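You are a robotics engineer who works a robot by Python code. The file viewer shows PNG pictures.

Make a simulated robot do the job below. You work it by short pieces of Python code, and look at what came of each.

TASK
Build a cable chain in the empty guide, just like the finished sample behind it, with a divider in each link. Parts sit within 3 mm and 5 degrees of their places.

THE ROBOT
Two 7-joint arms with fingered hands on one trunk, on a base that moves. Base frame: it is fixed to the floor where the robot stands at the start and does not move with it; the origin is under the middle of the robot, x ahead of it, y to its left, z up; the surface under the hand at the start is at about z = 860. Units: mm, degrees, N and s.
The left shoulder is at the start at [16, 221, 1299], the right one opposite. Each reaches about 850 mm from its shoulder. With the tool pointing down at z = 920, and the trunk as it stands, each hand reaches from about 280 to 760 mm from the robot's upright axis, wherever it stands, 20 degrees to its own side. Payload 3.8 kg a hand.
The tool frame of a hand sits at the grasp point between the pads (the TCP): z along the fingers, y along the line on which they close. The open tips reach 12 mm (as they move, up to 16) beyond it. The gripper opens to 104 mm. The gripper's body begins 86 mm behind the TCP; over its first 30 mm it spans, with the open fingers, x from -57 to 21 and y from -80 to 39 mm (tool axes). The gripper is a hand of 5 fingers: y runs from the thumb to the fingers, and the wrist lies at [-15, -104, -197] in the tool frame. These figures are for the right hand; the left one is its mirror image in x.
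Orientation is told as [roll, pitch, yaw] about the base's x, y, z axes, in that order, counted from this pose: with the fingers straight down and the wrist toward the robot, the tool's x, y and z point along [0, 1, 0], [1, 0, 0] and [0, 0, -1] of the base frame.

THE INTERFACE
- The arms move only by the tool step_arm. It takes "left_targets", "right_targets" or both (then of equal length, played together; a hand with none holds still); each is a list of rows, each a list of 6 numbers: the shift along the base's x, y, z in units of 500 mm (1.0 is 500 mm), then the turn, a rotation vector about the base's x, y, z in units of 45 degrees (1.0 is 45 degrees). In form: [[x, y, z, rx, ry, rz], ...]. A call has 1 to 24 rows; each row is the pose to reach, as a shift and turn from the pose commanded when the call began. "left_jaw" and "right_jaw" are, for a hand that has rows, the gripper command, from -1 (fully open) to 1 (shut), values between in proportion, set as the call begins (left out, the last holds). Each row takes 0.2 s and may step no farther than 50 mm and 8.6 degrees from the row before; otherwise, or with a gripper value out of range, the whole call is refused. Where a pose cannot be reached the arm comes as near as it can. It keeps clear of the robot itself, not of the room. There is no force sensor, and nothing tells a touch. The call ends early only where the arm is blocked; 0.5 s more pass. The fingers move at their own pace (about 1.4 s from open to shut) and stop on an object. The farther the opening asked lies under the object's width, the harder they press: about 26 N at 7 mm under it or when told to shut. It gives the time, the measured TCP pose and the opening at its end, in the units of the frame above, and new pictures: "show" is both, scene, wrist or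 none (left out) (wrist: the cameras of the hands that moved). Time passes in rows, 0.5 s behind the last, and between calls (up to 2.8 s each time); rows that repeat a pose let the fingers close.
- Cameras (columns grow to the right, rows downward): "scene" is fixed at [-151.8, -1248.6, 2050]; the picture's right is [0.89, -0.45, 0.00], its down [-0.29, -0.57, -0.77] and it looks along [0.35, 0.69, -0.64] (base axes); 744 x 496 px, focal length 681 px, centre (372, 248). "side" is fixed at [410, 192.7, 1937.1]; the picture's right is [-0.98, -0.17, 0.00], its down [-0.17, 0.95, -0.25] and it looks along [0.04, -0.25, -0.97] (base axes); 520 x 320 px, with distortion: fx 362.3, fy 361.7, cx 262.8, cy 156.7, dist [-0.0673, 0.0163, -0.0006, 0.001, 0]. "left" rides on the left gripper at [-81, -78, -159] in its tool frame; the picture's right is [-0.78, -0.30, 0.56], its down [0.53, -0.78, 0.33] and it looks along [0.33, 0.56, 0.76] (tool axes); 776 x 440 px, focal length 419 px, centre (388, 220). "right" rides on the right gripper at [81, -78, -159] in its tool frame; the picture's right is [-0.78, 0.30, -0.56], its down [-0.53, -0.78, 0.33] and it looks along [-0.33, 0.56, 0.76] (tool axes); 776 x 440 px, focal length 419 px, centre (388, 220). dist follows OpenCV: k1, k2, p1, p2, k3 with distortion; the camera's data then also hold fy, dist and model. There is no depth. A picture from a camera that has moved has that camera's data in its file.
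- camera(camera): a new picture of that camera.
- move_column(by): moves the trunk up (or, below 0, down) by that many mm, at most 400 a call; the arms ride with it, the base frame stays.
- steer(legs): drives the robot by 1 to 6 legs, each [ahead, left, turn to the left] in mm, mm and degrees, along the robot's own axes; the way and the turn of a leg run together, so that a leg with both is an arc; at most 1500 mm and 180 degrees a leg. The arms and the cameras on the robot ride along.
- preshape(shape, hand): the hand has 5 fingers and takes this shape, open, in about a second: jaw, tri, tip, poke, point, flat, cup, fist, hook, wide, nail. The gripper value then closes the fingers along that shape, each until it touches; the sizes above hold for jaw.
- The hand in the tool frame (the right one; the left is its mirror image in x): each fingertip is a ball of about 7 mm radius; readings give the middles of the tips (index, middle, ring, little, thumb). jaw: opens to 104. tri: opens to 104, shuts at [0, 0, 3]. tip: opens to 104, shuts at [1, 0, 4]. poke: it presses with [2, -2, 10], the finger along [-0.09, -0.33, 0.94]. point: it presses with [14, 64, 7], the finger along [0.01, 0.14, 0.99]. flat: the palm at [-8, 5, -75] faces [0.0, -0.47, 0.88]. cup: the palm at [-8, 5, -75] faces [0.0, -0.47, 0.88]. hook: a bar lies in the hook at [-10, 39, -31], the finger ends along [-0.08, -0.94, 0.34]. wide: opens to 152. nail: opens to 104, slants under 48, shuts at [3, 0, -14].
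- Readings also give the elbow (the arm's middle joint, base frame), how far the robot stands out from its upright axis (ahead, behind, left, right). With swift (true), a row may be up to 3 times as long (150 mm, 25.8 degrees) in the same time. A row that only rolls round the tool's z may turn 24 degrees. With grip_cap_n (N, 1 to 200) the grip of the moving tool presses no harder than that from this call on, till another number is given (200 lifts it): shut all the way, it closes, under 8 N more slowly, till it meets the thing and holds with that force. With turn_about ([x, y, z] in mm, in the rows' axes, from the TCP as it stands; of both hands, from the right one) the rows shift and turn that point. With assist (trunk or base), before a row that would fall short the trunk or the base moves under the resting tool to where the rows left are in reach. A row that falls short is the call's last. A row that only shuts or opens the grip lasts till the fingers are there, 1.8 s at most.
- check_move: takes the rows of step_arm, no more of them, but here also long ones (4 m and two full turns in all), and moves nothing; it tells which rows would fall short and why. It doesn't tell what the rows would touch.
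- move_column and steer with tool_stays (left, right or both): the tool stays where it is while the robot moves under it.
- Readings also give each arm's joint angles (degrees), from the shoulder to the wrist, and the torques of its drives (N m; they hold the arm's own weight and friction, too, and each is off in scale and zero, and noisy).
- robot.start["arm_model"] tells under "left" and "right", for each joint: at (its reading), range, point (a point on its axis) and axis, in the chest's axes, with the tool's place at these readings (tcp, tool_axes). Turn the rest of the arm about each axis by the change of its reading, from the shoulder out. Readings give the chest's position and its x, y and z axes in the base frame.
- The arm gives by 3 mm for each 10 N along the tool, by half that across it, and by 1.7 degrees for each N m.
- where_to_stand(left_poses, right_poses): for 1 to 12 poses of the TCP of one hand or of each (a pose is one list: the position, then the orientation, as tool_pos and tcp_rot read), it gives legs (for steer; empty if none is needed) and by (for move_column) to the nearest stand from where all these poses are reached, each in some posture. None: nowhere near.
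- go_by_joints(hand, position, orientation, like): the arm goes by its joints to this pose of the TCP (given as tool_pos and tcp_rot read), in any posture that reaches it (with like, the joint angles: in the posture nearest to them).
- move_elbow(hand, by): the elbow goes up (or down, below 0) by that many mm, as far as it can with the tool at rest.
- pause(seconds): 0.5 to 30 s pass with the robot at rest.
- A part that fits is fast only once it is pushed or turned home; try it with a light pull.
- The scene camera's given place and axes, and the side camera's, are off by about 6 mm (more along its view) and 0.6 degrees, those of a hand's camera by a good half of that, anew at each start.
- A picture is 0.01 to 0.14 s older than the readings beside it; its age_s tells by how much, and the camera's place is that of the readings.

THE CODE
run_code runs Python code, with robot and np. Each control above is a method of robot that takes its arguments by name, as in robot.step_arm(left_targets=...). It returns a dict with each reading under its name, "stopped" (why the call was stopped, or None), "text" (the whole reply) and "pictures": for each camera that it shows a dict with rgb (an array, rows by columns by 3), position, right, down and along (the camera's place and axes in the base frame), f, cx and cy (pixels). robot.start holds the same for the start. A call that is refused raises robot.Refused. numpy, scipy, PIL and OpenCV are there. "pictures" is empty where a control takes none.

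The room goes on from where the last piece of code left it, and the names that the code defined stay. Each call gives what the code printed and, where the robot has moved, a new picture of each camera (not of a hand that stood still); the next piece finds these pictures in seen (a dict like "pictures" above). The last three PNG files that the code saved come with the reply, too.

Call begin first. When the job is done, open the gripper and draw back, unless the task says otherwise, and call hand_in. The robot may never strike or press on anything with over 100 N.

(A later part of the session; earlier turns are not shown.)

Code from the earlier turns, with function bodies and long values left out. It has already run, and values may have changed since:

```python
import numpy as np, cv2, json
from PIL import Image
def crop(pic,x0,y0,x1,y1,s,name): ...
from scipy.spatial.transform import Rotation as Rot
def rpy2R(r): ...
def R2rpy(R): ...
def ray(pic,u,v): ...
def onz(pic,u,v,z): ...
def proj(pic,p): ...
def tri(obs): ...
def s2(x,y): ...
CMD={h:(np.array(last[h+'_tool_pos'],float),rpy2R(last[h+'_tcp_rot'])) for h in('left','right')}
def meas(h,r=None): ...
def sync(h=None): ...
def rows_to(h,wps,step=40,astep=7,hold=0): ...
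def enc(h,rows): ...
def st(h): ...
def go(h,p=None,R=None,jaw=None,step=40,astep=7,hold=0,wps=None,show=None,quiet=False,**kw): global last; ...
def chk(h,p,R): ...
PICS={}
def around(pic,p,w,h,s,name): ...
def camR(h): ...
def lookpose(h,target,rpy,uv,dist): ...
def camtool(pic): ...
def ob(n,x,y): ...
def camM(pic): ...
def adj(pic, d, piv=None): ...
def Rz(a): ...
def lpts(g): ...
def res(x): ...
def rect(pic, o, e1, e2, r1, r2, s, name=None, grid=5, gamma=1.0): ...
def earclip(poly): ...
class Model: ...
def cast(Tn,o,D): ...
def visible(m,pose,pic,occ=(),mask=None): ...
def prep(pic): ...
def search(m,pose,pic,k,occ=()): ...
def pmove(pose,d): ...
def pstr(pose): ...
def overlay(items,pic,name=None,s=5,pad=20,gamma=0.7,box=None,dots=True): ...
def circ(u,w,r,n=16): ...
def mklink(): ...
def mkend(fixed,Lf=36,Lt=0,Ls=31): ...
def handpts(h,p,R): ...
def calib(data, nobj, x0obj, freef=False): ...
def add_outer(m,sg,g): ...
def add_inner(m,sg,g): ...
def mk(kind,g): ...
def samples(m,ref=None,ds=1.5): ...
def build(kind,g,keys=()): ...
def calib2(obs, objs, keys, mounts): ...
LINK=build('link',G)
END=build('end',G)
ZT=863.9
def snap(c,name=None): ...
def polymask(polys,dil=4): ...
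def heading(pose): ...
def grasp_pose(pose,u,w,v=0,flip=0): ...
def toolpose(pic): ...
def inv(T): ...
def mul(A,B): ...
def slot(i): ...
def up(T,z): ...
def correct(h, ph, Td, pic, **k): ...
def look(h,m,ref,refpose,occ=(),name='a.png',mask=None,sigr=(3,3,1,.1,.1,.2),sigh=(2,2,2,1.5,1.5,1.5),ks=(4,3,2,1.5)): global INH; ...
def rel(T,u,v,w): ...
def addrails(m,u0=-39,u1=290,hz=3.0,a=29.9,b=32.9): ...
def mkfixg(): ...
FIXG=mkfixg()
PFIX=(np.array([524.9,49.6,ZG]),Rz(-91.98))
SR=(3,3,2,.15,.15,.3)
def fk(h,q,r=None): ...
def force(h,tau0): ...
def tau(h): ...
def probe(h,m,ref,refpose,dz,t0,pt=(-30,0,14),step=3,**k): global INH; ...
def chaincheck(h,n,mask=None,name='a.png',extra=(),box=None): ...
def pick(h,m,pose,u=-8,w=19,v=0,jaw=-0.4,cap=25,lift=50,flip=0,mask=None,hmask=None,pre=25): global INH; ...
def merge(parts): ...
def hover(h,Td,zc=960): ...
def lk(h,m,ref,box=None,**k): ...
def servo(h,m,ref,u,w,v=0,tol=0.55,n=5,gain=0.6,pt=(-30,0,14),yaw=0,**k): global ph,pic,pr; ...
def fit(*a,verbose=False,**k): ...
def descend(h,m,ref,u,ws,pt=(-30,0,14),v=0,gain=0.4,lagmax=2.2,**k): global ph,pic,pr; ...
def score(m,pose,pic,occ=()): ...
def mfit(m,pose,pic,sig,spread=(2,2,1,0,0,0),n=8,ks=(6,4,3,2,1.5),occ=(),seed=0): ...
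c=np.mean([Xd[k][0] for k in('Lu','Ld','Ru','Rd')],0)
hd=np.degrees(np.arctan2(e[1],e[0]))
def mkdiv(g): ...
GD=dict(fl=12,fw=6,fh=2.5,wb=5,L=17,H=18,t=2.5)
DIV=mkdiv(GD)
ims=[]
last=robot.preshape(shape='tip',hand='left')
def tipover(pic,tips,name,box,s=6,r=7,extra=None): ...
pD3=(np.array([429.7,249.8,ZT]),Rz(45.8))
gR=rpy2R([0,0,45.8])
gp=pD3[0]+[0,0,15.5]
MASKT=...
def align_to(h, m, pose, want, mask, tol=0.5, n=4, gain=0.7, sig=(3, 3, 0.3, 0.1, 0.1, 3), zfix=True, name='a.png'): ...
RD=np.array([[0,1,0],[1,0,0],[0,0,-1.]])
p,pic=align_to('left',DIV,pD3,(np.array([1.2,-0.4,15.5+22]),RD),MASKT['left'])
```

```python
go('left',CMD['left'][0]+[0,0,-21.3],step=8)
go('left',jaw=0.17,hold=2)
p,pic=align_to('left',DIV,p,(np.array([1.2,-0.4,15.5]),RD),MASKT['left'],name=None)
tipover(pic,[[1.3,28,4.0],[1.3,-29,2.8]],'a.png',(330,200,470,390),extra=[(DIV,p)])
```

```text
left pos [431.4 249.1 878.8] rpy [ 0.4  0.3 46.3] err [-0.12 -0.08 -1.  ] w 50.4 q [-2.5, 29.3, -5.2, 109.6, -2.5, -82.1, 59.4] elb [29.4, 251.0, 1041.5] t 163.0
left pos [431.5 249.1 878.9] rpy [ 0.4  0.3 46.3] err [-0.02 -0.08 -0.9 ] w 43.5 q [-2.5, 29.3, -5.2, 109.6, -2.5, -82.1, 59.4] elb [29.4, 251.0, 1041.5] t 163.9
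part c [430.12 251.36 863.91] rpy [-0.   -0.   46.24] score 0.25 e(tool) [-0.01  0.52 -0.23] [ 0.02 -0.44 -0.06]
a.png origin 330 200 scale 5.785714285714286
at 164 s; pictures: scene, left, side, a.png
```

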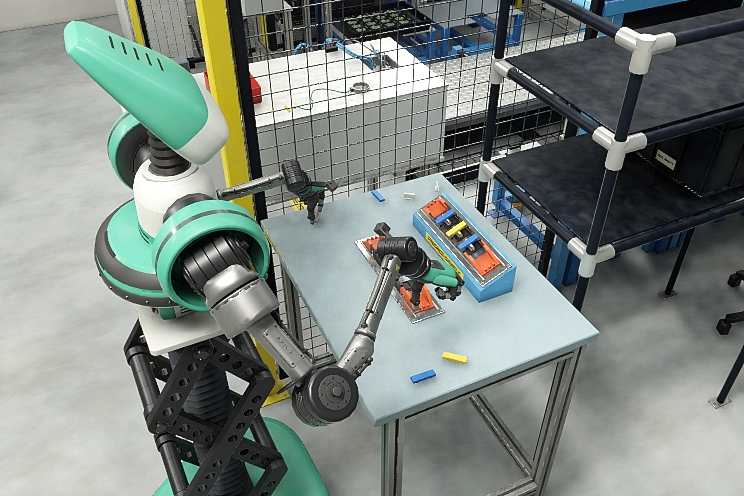

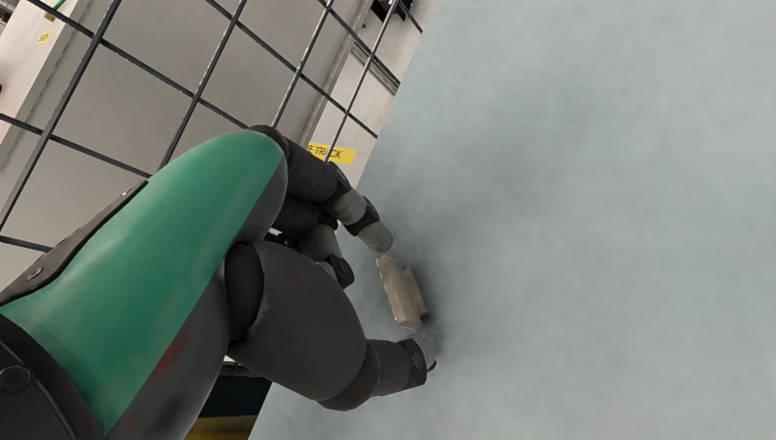

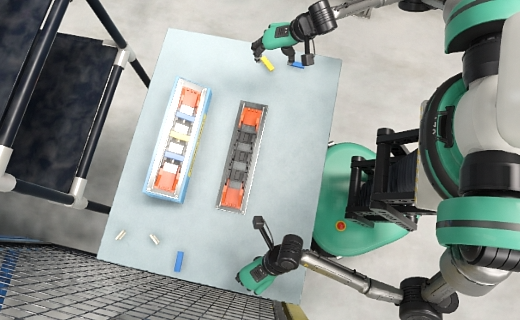

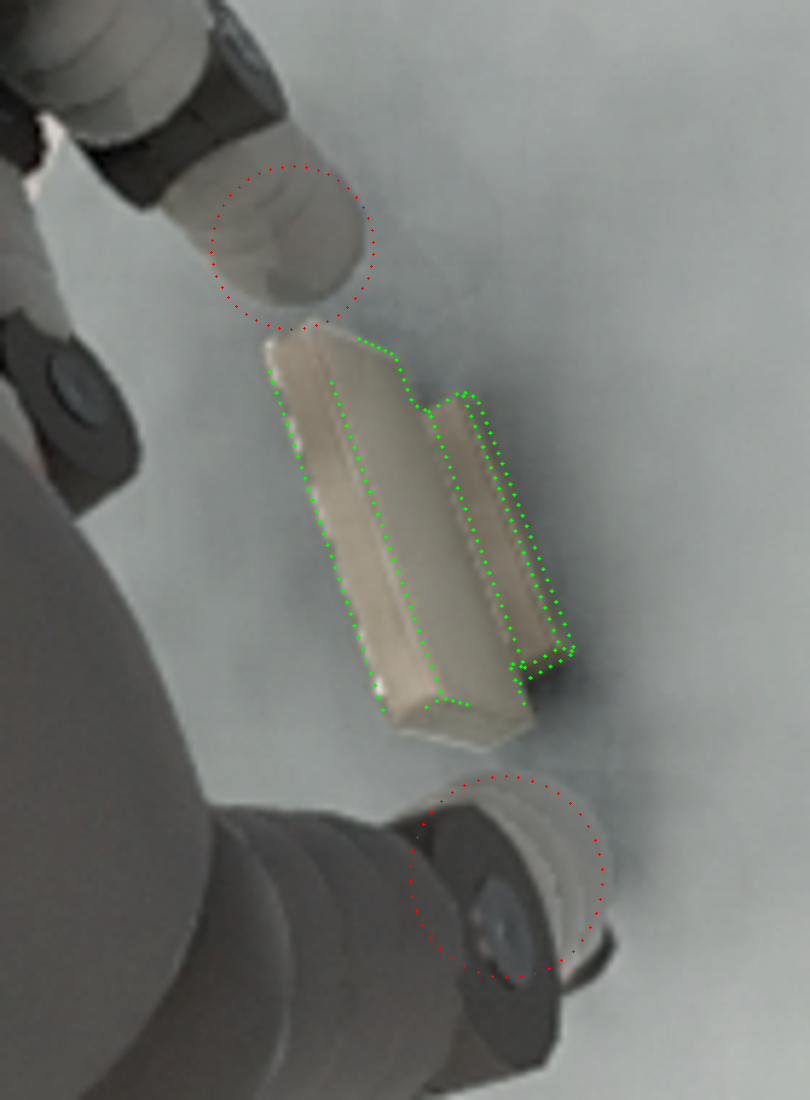

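```python
go('left',jaw=1,hold=3,grip_cap_n=7);print(last['left_fingertips'])
go('left',CMD['left'][0]+[0,0,32],step=8)
MASKD={'left':polymask([[(0,300),(250,125),(340,165),(396,232),(392,252),(370,258),(335,225),(355,275),(345,292),(365,330),(405,322),(428,328),(436,372),(375,400),(330,420),(300,440),(0,440)]],2)}
pic=snap('left');pic['mask']=MASKD['left']
ph=mfit(DIV,mul(toolpose(pic),(np.array([1.2,-0.4,15.5]),RD)),pic,(2,2,2,5,5,5),spread=(1,1,1,2,2,2),ks=(4,3,2,1.5))
INH=mul(inv(toolpose(pic)),ph);print(pstr(INH));overlay([(DIV,ph)],pic,'a.png',s=8,pad=40)
```

```text
left pos [431.5 249.1 878.9] rpy [ 0.4  0.3 46.3] err [-0.02 -0.08 -0.9 ] w 31.6 q [-2.5, 29.3, -5.2, 109.6, -2.5, -82.1, 59.4] elb [29.4, 251.0, 1041.5] t 165.6
[[0.6, 23.2, 3.1], [9.1, -4.5, -55.6], [25.0, -7.1, -63.7], [36.0, -7.0, -67.6], [0.2, -21.2, 2.7]]
left pos [432.8 248.  910.8] rpy [ 0.3  0.2 46.3] err [ 1.28 -1.18 -1.  ] w 31.6 q [-1.3, 30.0, -3.7, 113.5, -0.8, -87.0, 57.6] elb [34.2, 256.1, 1043.5] t 166.8
scores [np.float64(0.49), np.float64(0.49), np.float64(0.49), np.float64(0.48), np.float64(0.48), np.float64(0.48), np.float64(0.45), np.float64(0.44)] c [431.91 250.47 895.15] rpy [ 1.4   0.15 45.41]
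c [ 1.81  1.25 15.78] rpy [-178.78    0.18   90.82]
a.png origin 335 216 scale 7.534
at 167 s; pictures: scene, left, side, a.png
```

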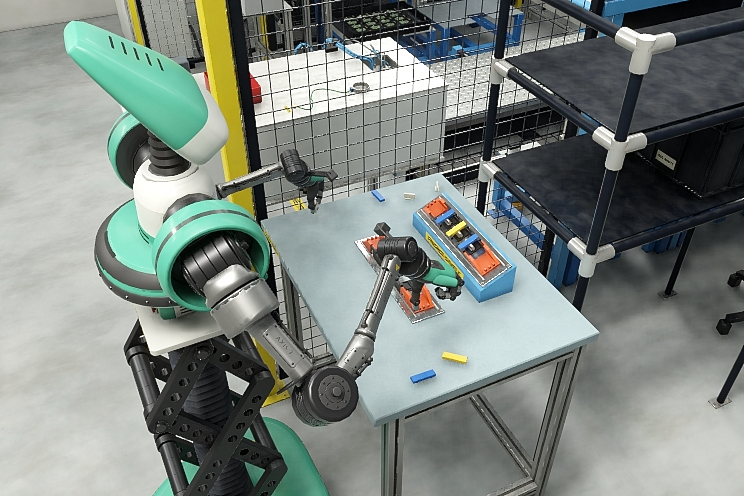

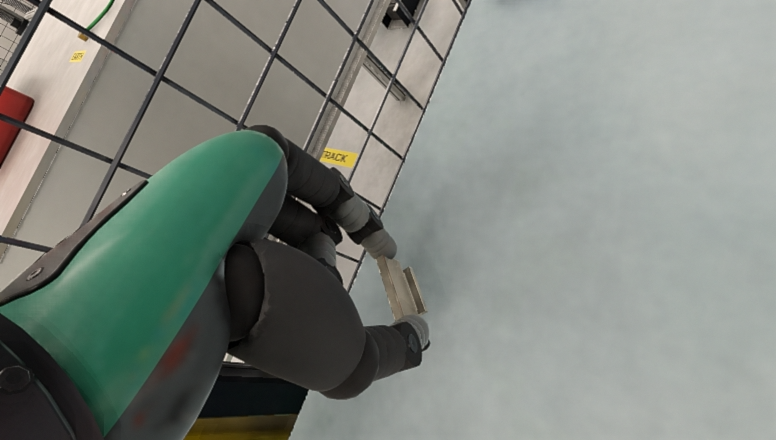

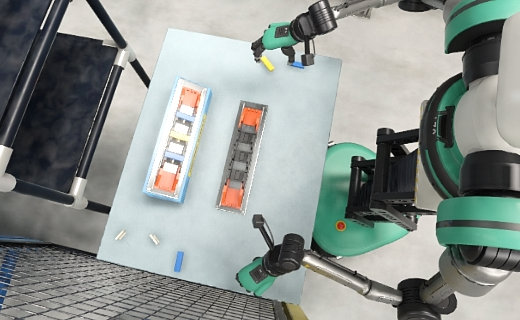

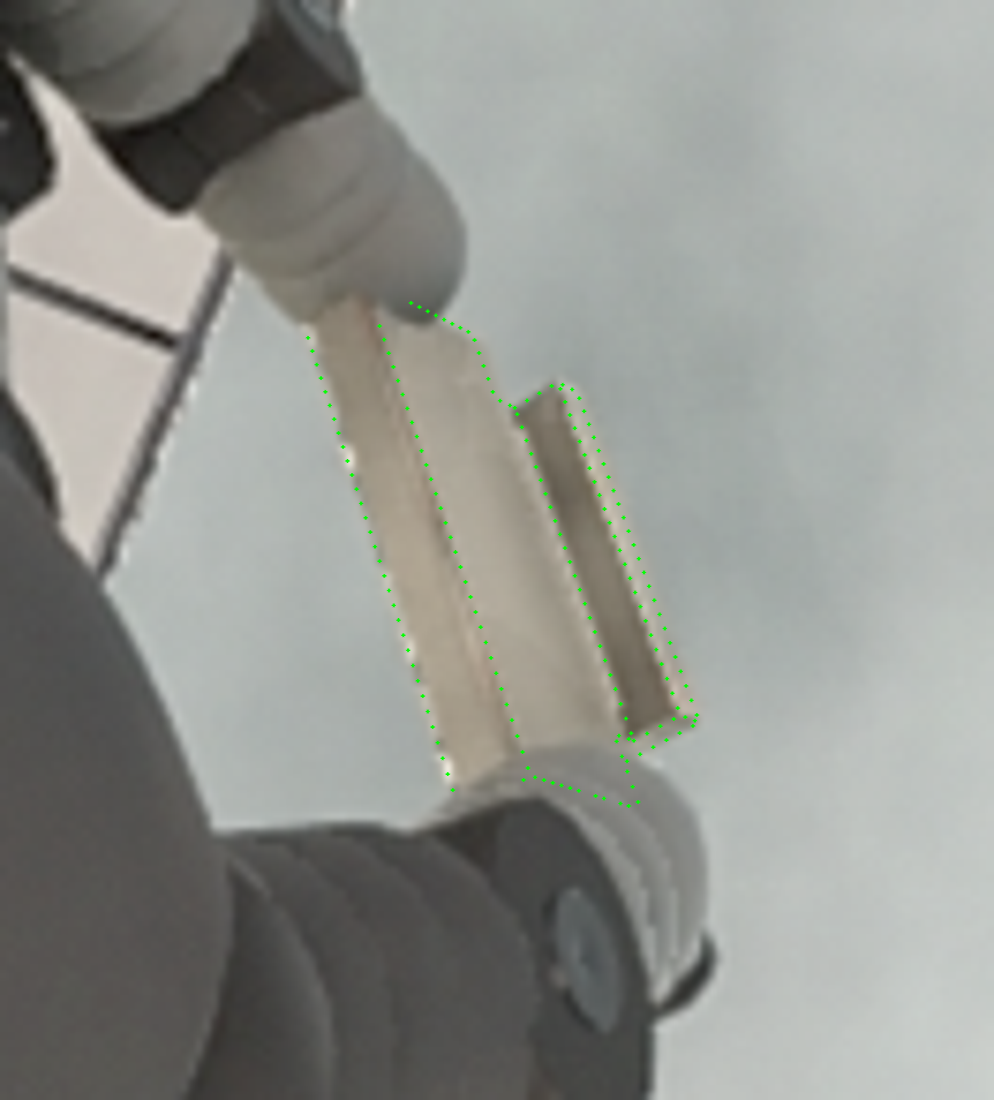

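```python
MASKD['left']=polymask([[(0,300),(250,125),(340,165),(396,232),(392,254),(372,258),(335,225),(355,275),(345,292),(365,330),(395,318),(412,314),(428,322),(436,372),(375,400),(330,420),(300,440),(0,440)]],2)
REF4=merge([(FIXG,[0,0,0]),(LINK,[59.8,0.1,0]),(LINK,[119.6,0.3,0]),(LINK,[179.6,0.4,0]),(END,[239.5,0.1,0])])
INH=(np.array([1.7,1.1,15.5]),RD)
go('left',wps=[(np.array([450,200,960.]),gR),(np.array([500,90,960.]),rpy2R([0,0,0])),(np.array([520,0,960.]),rpy2R([0,0,-70]))],step=30,astep=6)
hover('left',rel(PFIX,179.6,0.4,38),zc=950)
SD=dict(mask=MASKD['left'],sigh=(1.5,1.5,0.3,3,3,3),ks=(3,2,1.5),box=(330,180,560,400))
pic,ph,pr=lk('left',DIV,REF4,**SD)
```

```text
left pos [521.6  -0.1 958.9] rpy [  0.    0.1 -70.3] err [ 1.6 -0.1 -1.1] w 31.9 q [38.0, 25.8, -30.8, 83.3, 64.7, -77.9, -44.9] elb [196.8, 221.4, 1097.4] t 171.8
left pos [ 518.2 -130.3  922.2] rpy [  0.    0.1 -92. ] err [ 0.77 -1.55 -1.5 ] w 31.9 q [48.2, 7.0, -41.0, 59.9, 65.8, -77.8, -63.9] elb [245.1, 127.0, 1115.8] t 173.6
rel c [181.97   0.91  35.86] rpy [-0.37  0.04 -0.81] | inhand c [ 1.29  0.95 15.5 ] rpy [179.66   0.03  90.85]
a.png origin 330 180 scale 5
at 174 s; pictures: scene, left, side, a.png
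```

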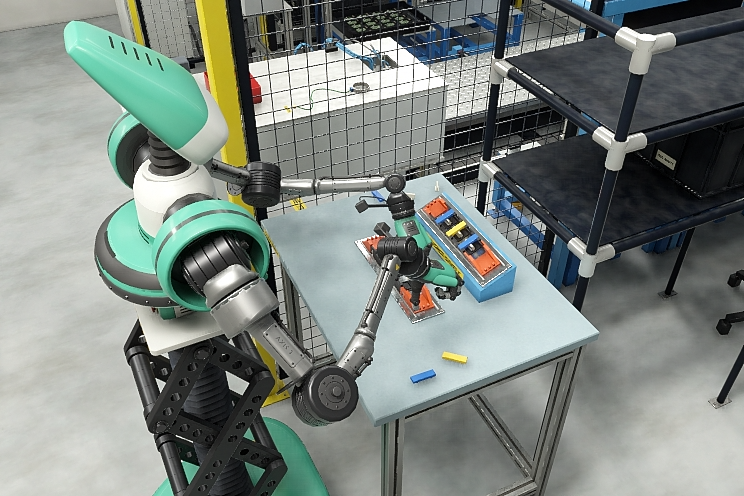

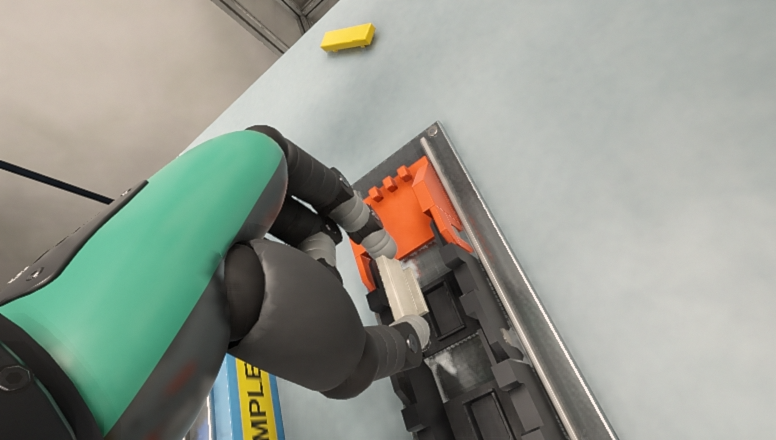

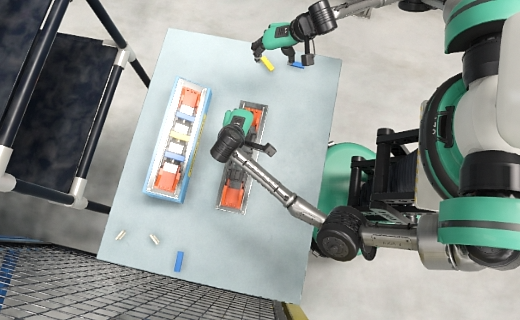

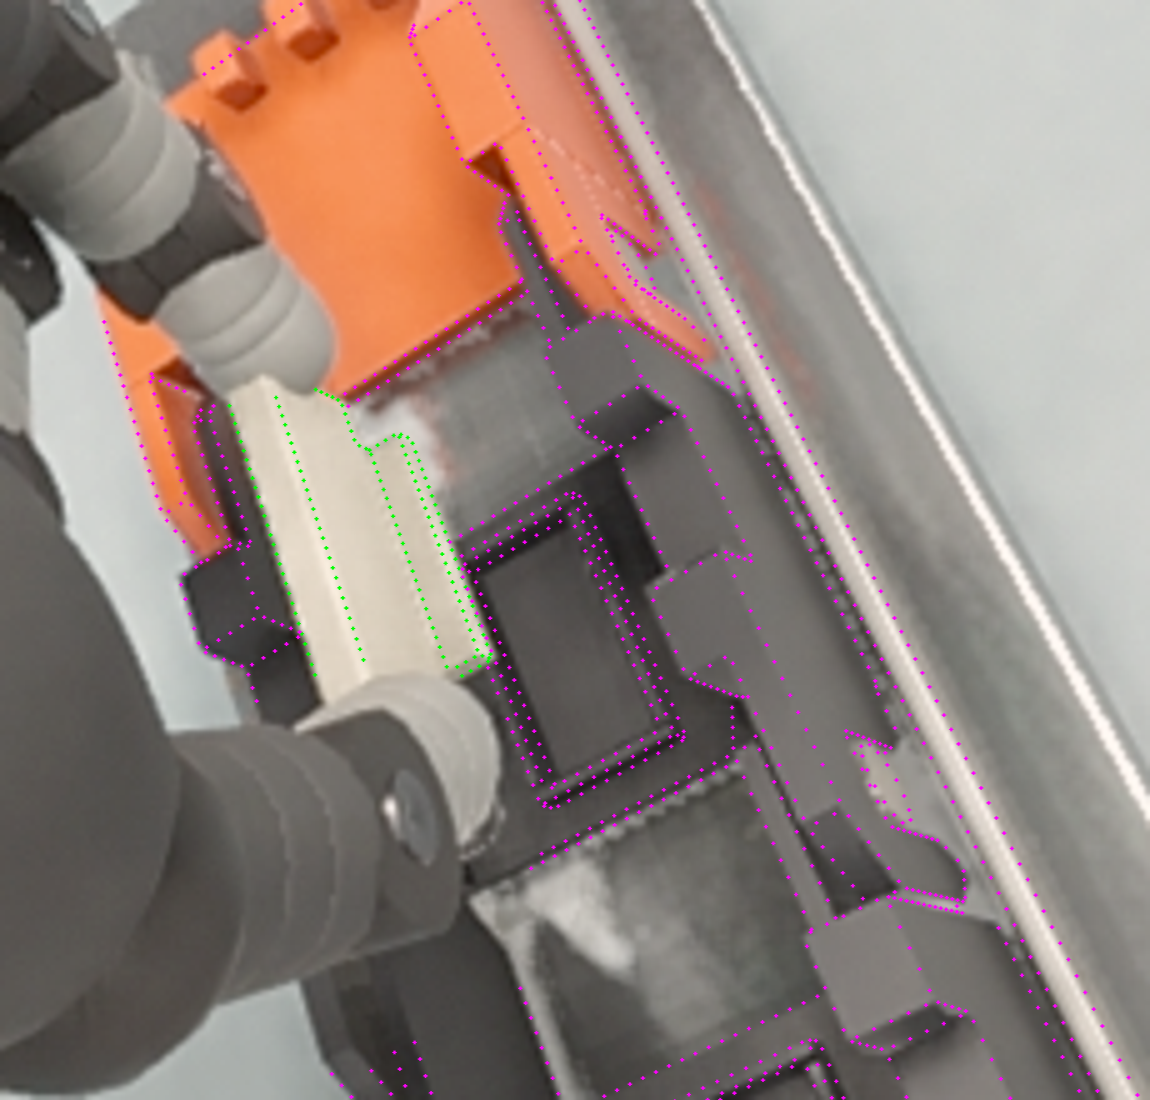

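```python
print(servo('left',DIV,REF4,179.6,22,v=0.4,pt=(0,0,0),tol=0.8,n=2,**SD))
print(servo('left',DIV,REF4,179.6,9,v=0.4,pt=(0,0,0),tol=0.5,n=5,**SD))
```

```text
rel c [179.01  -0.    21.87] rpy [-0.76  0.03 -0.38] | inhand c [ 1.12  0.89 15.5 ] rpy [179.13  -0.02  90.95]
a.png origin 330 180 scale 5
True
rel c [179.33  -0.29   9.35] rpy [ 0.4  -0.59  0.95] | inhand c [ 0.59  0.37 15.51] rpy [179.24   0.62  90.07]
a.png origin 330 180 scale 5
rel c [178.71  -0.36   8.97] rpy [-0.12 -0.04  0.48] | inhand c [ 0.58  0.41 15.51] rpy [179.21   0.85  89.88]
a.png origin 330 180 scale 5
rel c [179.63  -0.31   8.81] rpy [-0.   -0.19 -0.06] | inhand c [ 0.59  0.38 15.51] rpy [179.22   1.06  89.87]
a.png origin 330 180 scale 5
rel c [179.03   0.26   9.31] rpy [-0.21 -0.19 -0.37] | inhand c [ 0.66  0.39 15.5 ] rpy [179.11   1.02  90.17]
a.png origin 330 180 scale 5
rel c [179.84   0.97   8.98] rpy [ 0.22  0.23 -1.94] | inhand c [ 1.41  0.39 15.5 ] rpy [179.53   0.54  91.77]
a.png origin 330 180 scale 5
False
at 178 s; pictures: scene, left, side, a.png
```

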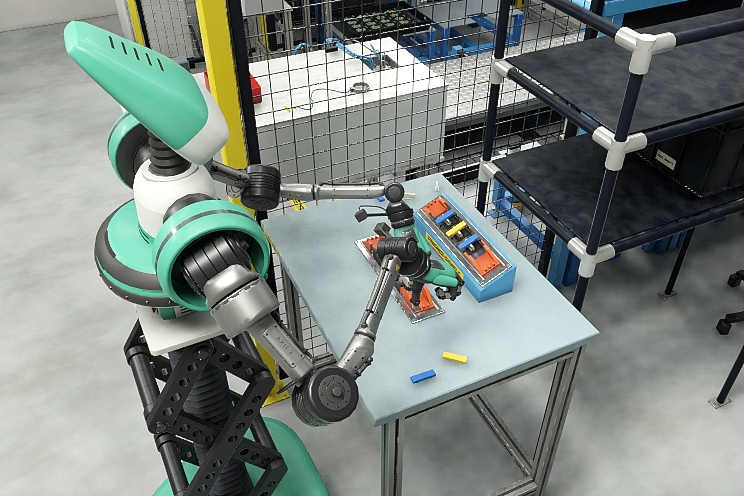

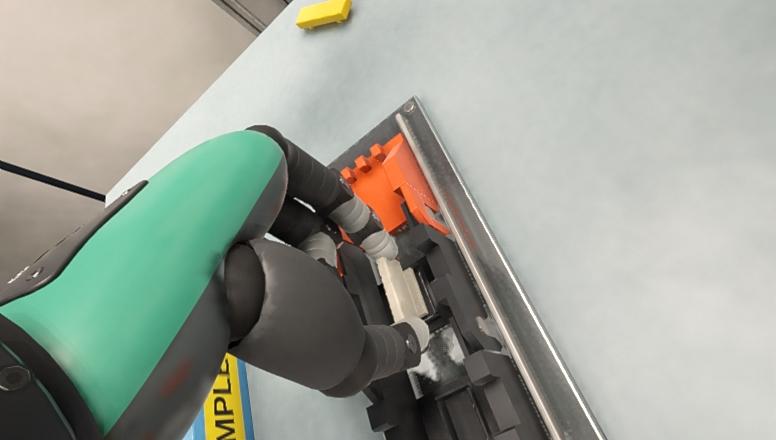

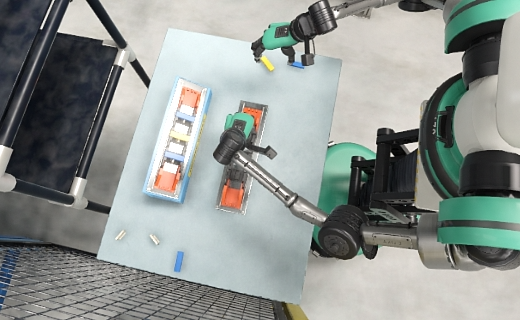

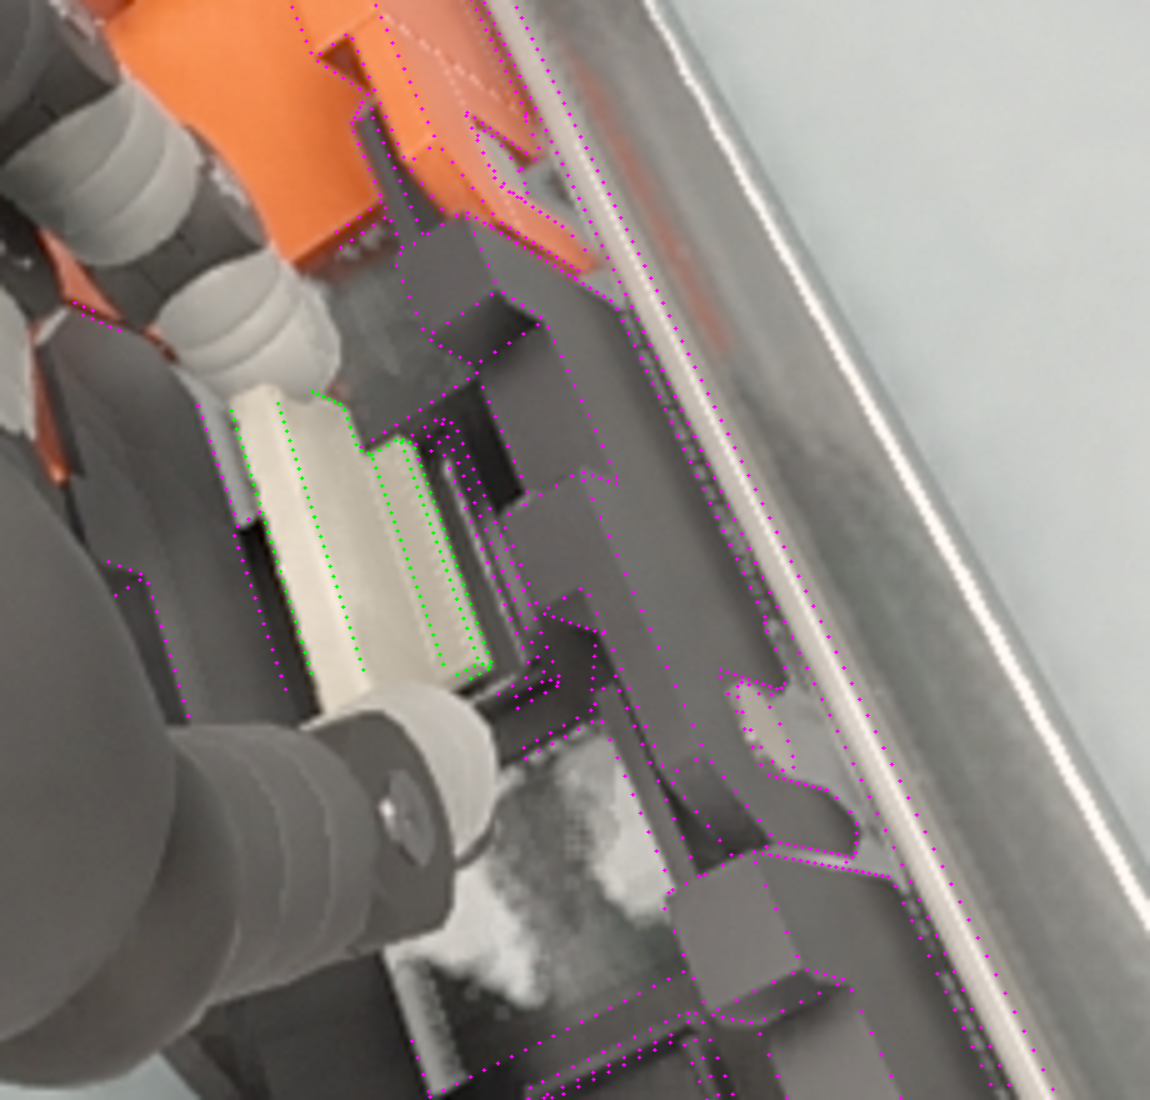

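```python
t0=tau('left')
for dz in(-3,-2,-2):
    go('left',CMD['left'][0]+[0,0,dz],step=2,quiet=True)
    pic,ph,pr=lk('left',DIV,REF4,**SD);print(CMD['left'][0],'F',force('left',t0))
```

```text
rel c [179.78   0.91   6.35] rpy [ 0.22 -0.1  -1.34] | inhand c [ 1.09  0.48 15.49] rpy [179.58   0.91  91.16]
a.png origin 330 180 scale 5
[ 518.47 -128.97  893.52] F [-0.36  0.62  1.01]
rel c [179.87   1.12   4.41] rpy [ 0.31 -0.41 -0.98] | inhand c [ 1.    0.43 15.49] rpy [179.74   1.24  90.82]
a.png origin 330 180 scale 5
[ 518.47 -128.97  891.52] F [ 0.14 -0.06  0.44]
rel c [179.61   0.28   3.  ] rpy [ 0.38 -0.54 -1.08] | inhand c [ 0.98  0.56 15.49] rpy [179.76   1.35  90.9 ]
a.png origin 330 180 scale 5
[ 518.47 -128.97  889.52] F [-0.2  -0.1   0.28]
at 180 s; pictures: scene, left, side, a.png
```

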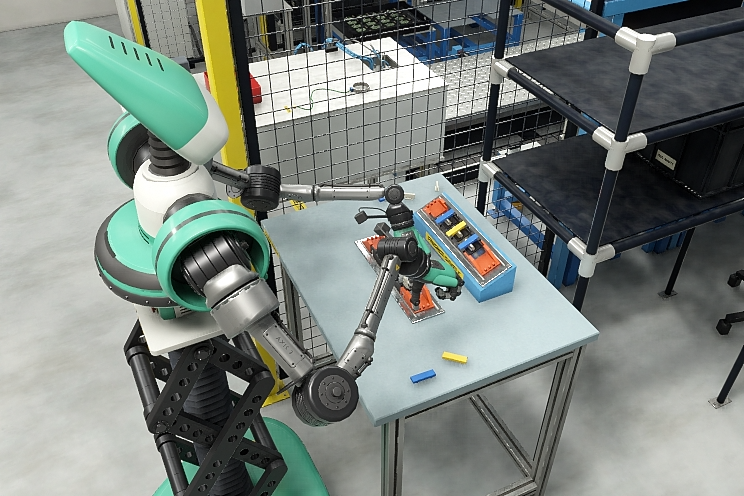

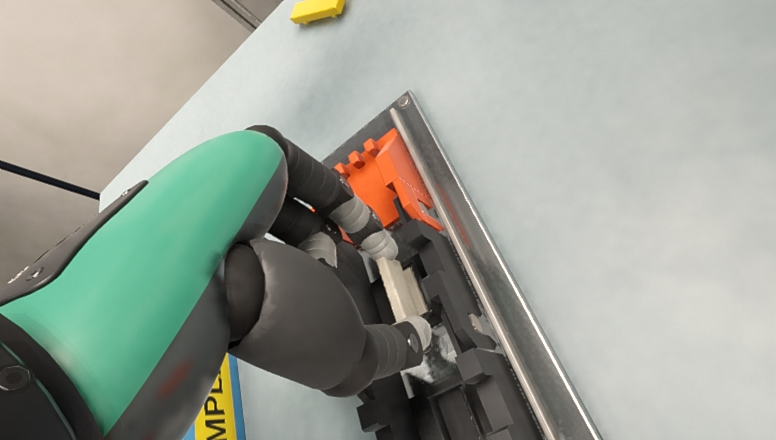

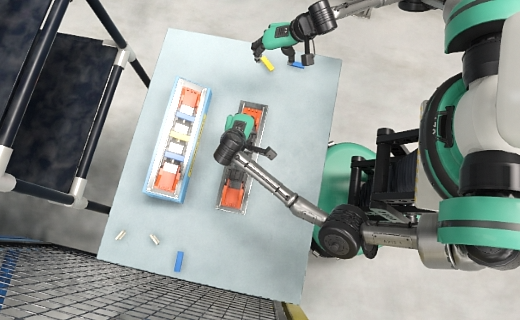

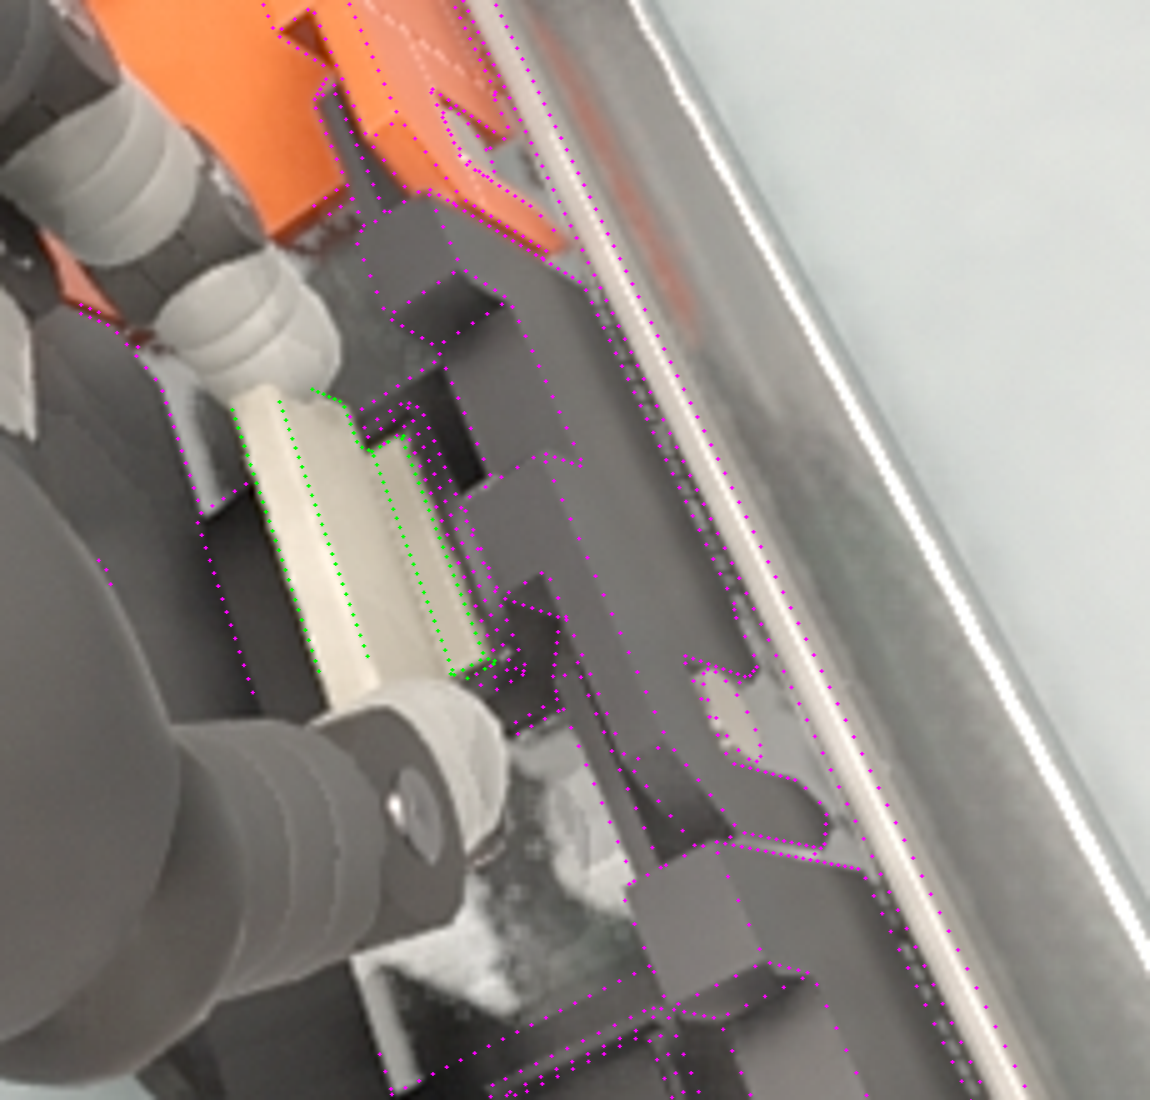

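```python
for dz in(-2,-2,4,2,2):
    go('left',CMD['left'][0]+[0,0,dz],step=2,quiet=True)
    pic,ph,pr=lk('left',DIV,REF4,**SD);print(CMD['left'][0],'F',force('left',t0))
```

```text
rel c [179.77   0.03   2.25] rpy [-1.63 -0.66 -0.66] | inhand c [ 0.59  0.61 15.48] rpy [177.67   1.48  90.49]
a.png origin 330 180 scale 5
[ 518.47 -128.97  887.52] F [ 0.38  0.15 -1.78]
rel c [180.51   1.14   1.72] rpy [-1.21 -0.73 -0.58] | inhand c [ 0.81  0.83 15.47] rpy [177.99   1.55  90.41]
a.png origin 330 180 scale 5
[ 518.47 -128.97  885.52] F [ 0.71 -0.17 -3.95]
rel c [180.03  -0.21   2.71] rpy [-0.69 -0.76 -0.53] | inhand c [ 0.68  0.61 15.47] rpy [178.55   1.59  90.34]
a.png origin 330 180 scale 5
[ 518.47 -128.97  889.52] F [-0.26  0.05 -0.16]
rel c [179.98   0.11   3.98] rpy [-1.86 -0.1  -0.9 ] | inhand c [ 0.72  0.44 15.47] rpy [177.53   0.95  90.72]
a.png origin 330 180 scale 5
[ 518.47 -128.97  891.52] F [-1.34  1.92  1.9 ]
rel c [180.07   0.82   6.94] rpy [-0.51  0.04 -1.32] | inhand c [ 1.13  0.42 15.48] rpy [178.72   0.84  91.14]
a.png origin 330 180 scale 5
[ 518.47 -128.97  893.52] F [-1.02  1.96  1.98]
at 183 s; pictures: scene, left, side, a.png
```

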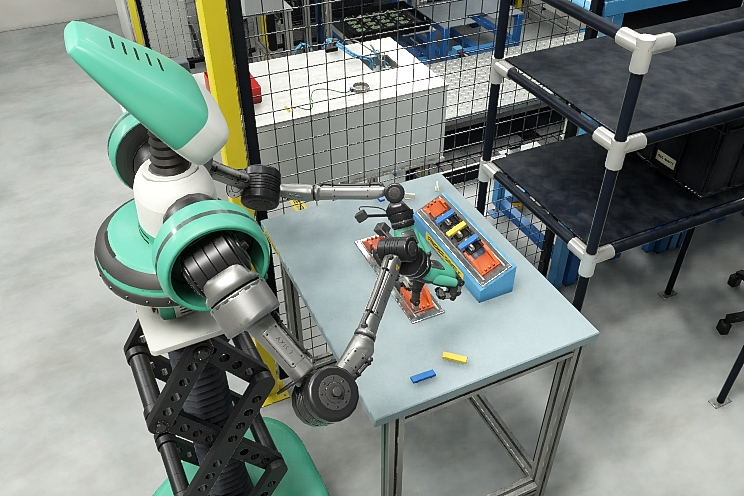

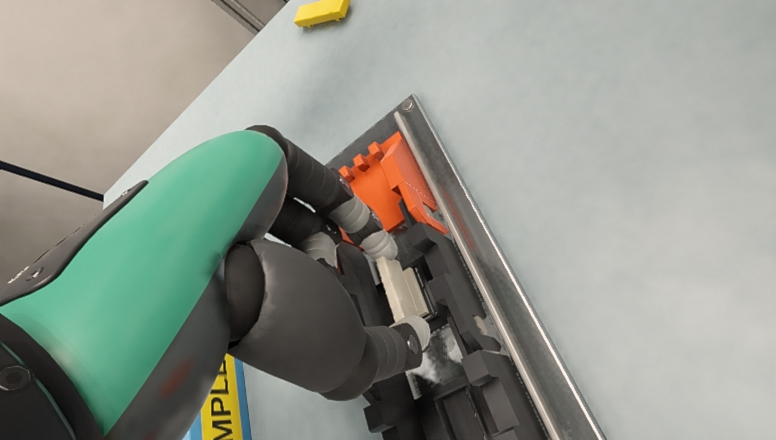

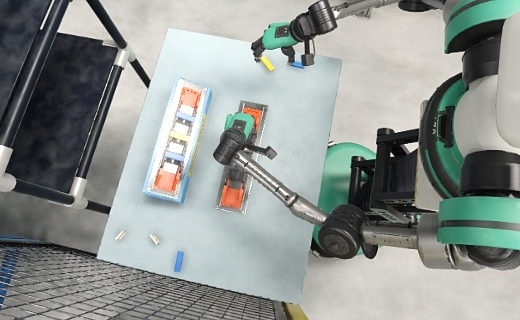

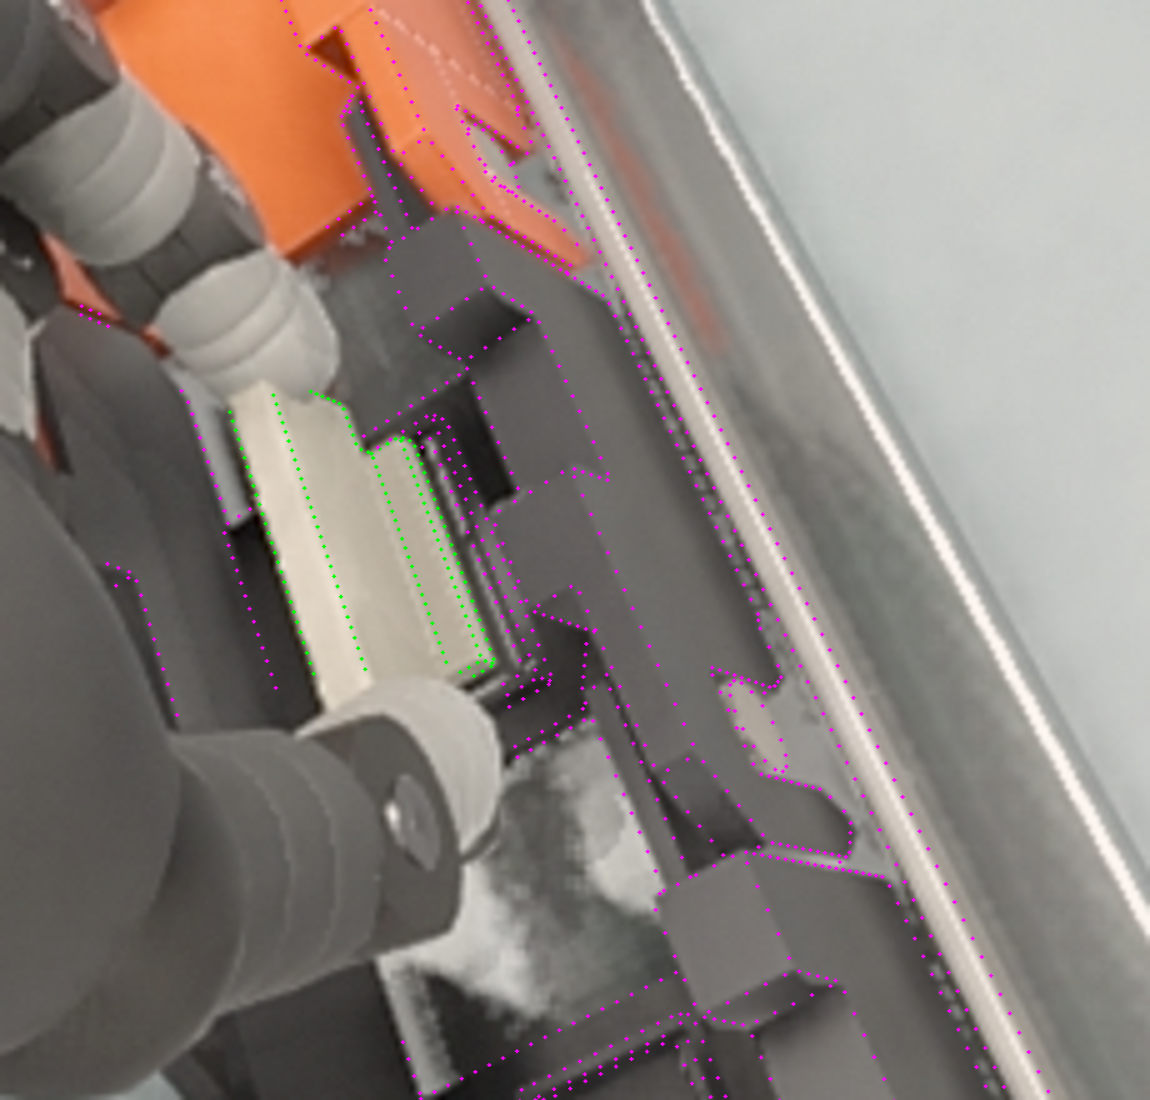

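```python
for dz in(-3,-2.5):
    go('left',CMD['left'][0]+[0,0,dz],step=2,quiet=True)
    pic,ph,pr=lk('left',DIV,REF4,**SD);print(CMD['left'][0],'F',force('left',t0))
go('left',jaw=0.15,hold=3)
go('left',CMD['left'][0]+[0,0,40],step=8)
def checkpart(h,m,ref,pose,mask,name='a.png',sig=(2,2,1.5,3,3,3),pad=60):
    pic=snap(h);pic['mask']=mask
    pr=fit(ref,PFIX,pic,sig=SR,ks=(4,3,2,1.5),occ=[(m,mul(PFIX,pose))])
    q=mfit(m,mul(pr,pose),pic,sig,spread=(.7,.7,.3,1,1,1),n=5,ks=(3,2,1.5),occ=[(ref,pr)]);print('rel',pstr(mul(inv(pr),q)))
    u,v=proj(pic,q[0]).astype(int)
    overlay([(m,q),(ref,pr)],pic,name,s=7,box=(u-pad-20,v-pad,u+pad+20,v+pad));return mul(inv(pr),q)
I3=np.eye(3)
d3=checkpart('left',DIV,REF4,(np.array([179.7,0.3,3]),I3),MASKT['left'])
```

```text
rel c [179.22   1.48   4.06] rpy [-0.75 -0.09 -1.56] | inhand c [ 1.1   0.55 15.47] rpy [178.63   0.9   91.38]
a.png origin 330 180 scale 5
[ 518.47 -128.97  890.52] F [0.03 0.28 0.51]
rel c [180.15   1.03   1.98] rpy [-0.27 -0.29 -1.12] | inhand c [ 1.59  0.79 15.46] rpy [179.03   1.11  90.94]
a.png origin 330 180 scale 5
[ 518.47 -128.97  888.02] F [-0.51  0.43 -1.46]
left pos [ 518.1 -129.   887.3] rpy [  0.7   0.7 -92.4] err [-0.37 -0.03 -0.72] w 43.9 q [46.8, 5.8, -41.7, 55.5, 64.7, -74.3, -67.8] elb [239.4, 122.1, 1108.3] t 186.3
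left pos [ 518.6 -128.3  925.9] rpy [  0.8   0.7 -92.3] err [ 0.13  0.67 -2.12] w 43.9 q [48.1, 7.3, -40.9, 61.4, 64.8, -78.4, -63.2] elb [246.2, 124.8, 1115.6] t 187.7
scores [np.float64(0.65), np.float64(0.65), np.float64(0.65), np.float64(0.65), np.float64(0.13)] c [ 519.28 -129.44  873.94] rpy [ -0.01  -0.68 -92.85]
rel c [179.65   0.71   2.92] rpy [ 0.03 -0.62 -0.85]
a.png origin 367 246 scale 7
at 188 s; pictures: scene, left, side, a.png
```

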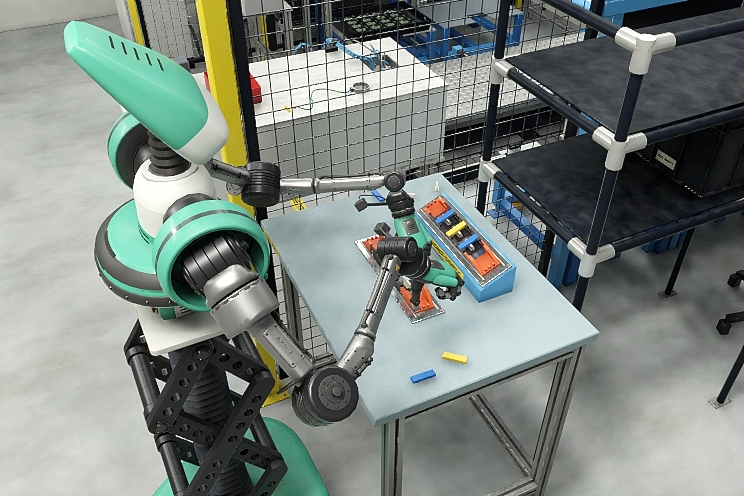

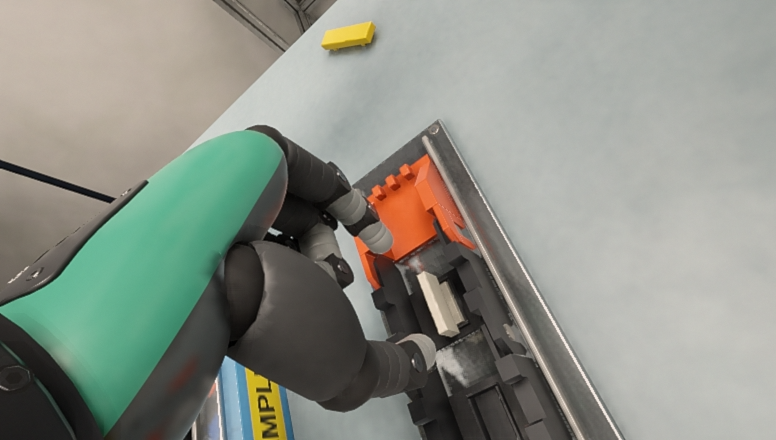

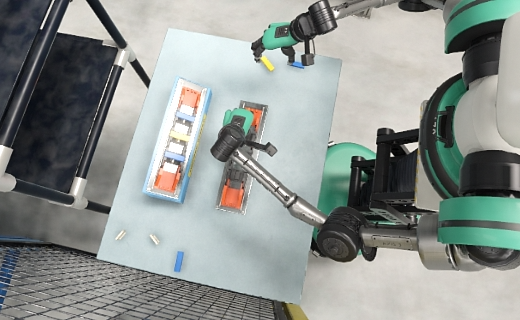

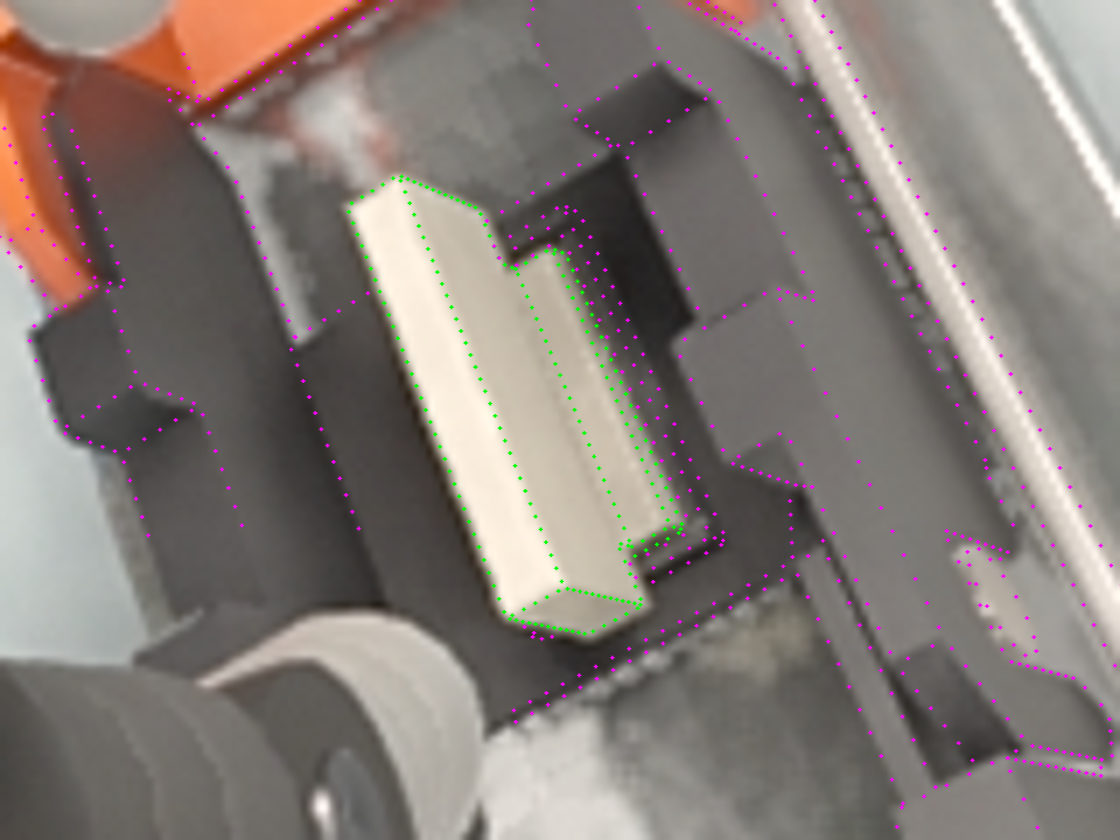

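```python
go('left',wps=[(np.array([520,-60,980.]),rpy2R([0,0,-85])),(np.array([560,120,980.]),rpy2R([0,0,-20])),(np.array([640,190,960.]),rpy2R([0,-15,-10]))])
pic=snap('left','lfar');pic['mask']=MASKT['left']
pD2=mfit(DIV,(np.array([724,216,ZT]),Rz(-40)),pic,(8,8,.3,.1,.1,10),spread=(4,4,0,0,0,6),n=12,ks=(8,6,4,3,2,1.5))
pD1=mfit(DIV,(np.array([826,222,ZT]),Rz(54)),pic,(8,8,.3,.1,.1,10),spread=(4,4,0,0,0,6),n=12,ks=(8,6,4,3,2,1.5))
overlay([(DIV,pD2),(DIV,pD1)],pic,'a.png',s=7)
for poses in([[724,216,880,0,0,-40],[724,216,930,0,0,-40]],[[826,222,880,0,0,54]],[[826,222,880,0,0,-36]],[[826,222,880,0,-25,-36]]):
    print(poses,robot.where_to_stand(left_poses=poses)['text'])
sc=snap('scene');crop(sc,70,200,430,496,3.5,'b.png')
```

```text
left pos [640.5 190.4 959. ] rpy [  0.  -14.6 -10.1] err [ 0.5  0.4 -1. ] w 44.0 q [31.2, 31.3, -16.7, 76.7, 39.1, -48.2, -4.1] elb [169.3, 252.2, 1088.0] t 191.3
scores [np.float64(0.53), np.float64(0.53), np.float64(0.53), np.float64(0.53), np.float64(0.53), np.float64(0.53), np.float64(0.52), np.float64(0.52), np.float64(0.52), np.float64(0.52), np.float64(0.24), np.float64(0.17)] c [723.77 216.87 863.91] rpy [ -0.    -0.   -38.06]
scores [np.float64(0.98), np.float64(0.38), np.float64(0.37), np.float64(0.37), np.float64(0.34), np.float64(0.33), np.float64(0.3), np.float64(0.24), np.float64(0.16), np.float64(0.0), np.float64(0.0), np.float64(0.0)] c [820.84 223.6  863.9 ] rpy [-0.    0.   50.02]
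a.png origin 364 193 scale 7
[[724, 216, 880, 0, 0, -40], [724, 216, 930, 0, 0, -40]] legs: [[150.0, 75.0, 0.0]]
by: -100.0
[[826, 222, 880, 0, 0, 54]] legs: [[150.0, 0.0, 0.0], [0.0, 0.0, -15.0]]
by: -200.0
[[826, 222, 880, 0, 0, -36]] legs: [[150.0, 75.0, 0.0], [0.0, 0.0, -15.0]]
by: -200.0
[[826, 222, 880, 0, -25, -36]] legs: [[150.0, 75.0, 0.0]]
by: -200.0
at 191 s; pictures: scene, left, side, a.png, b.png
```

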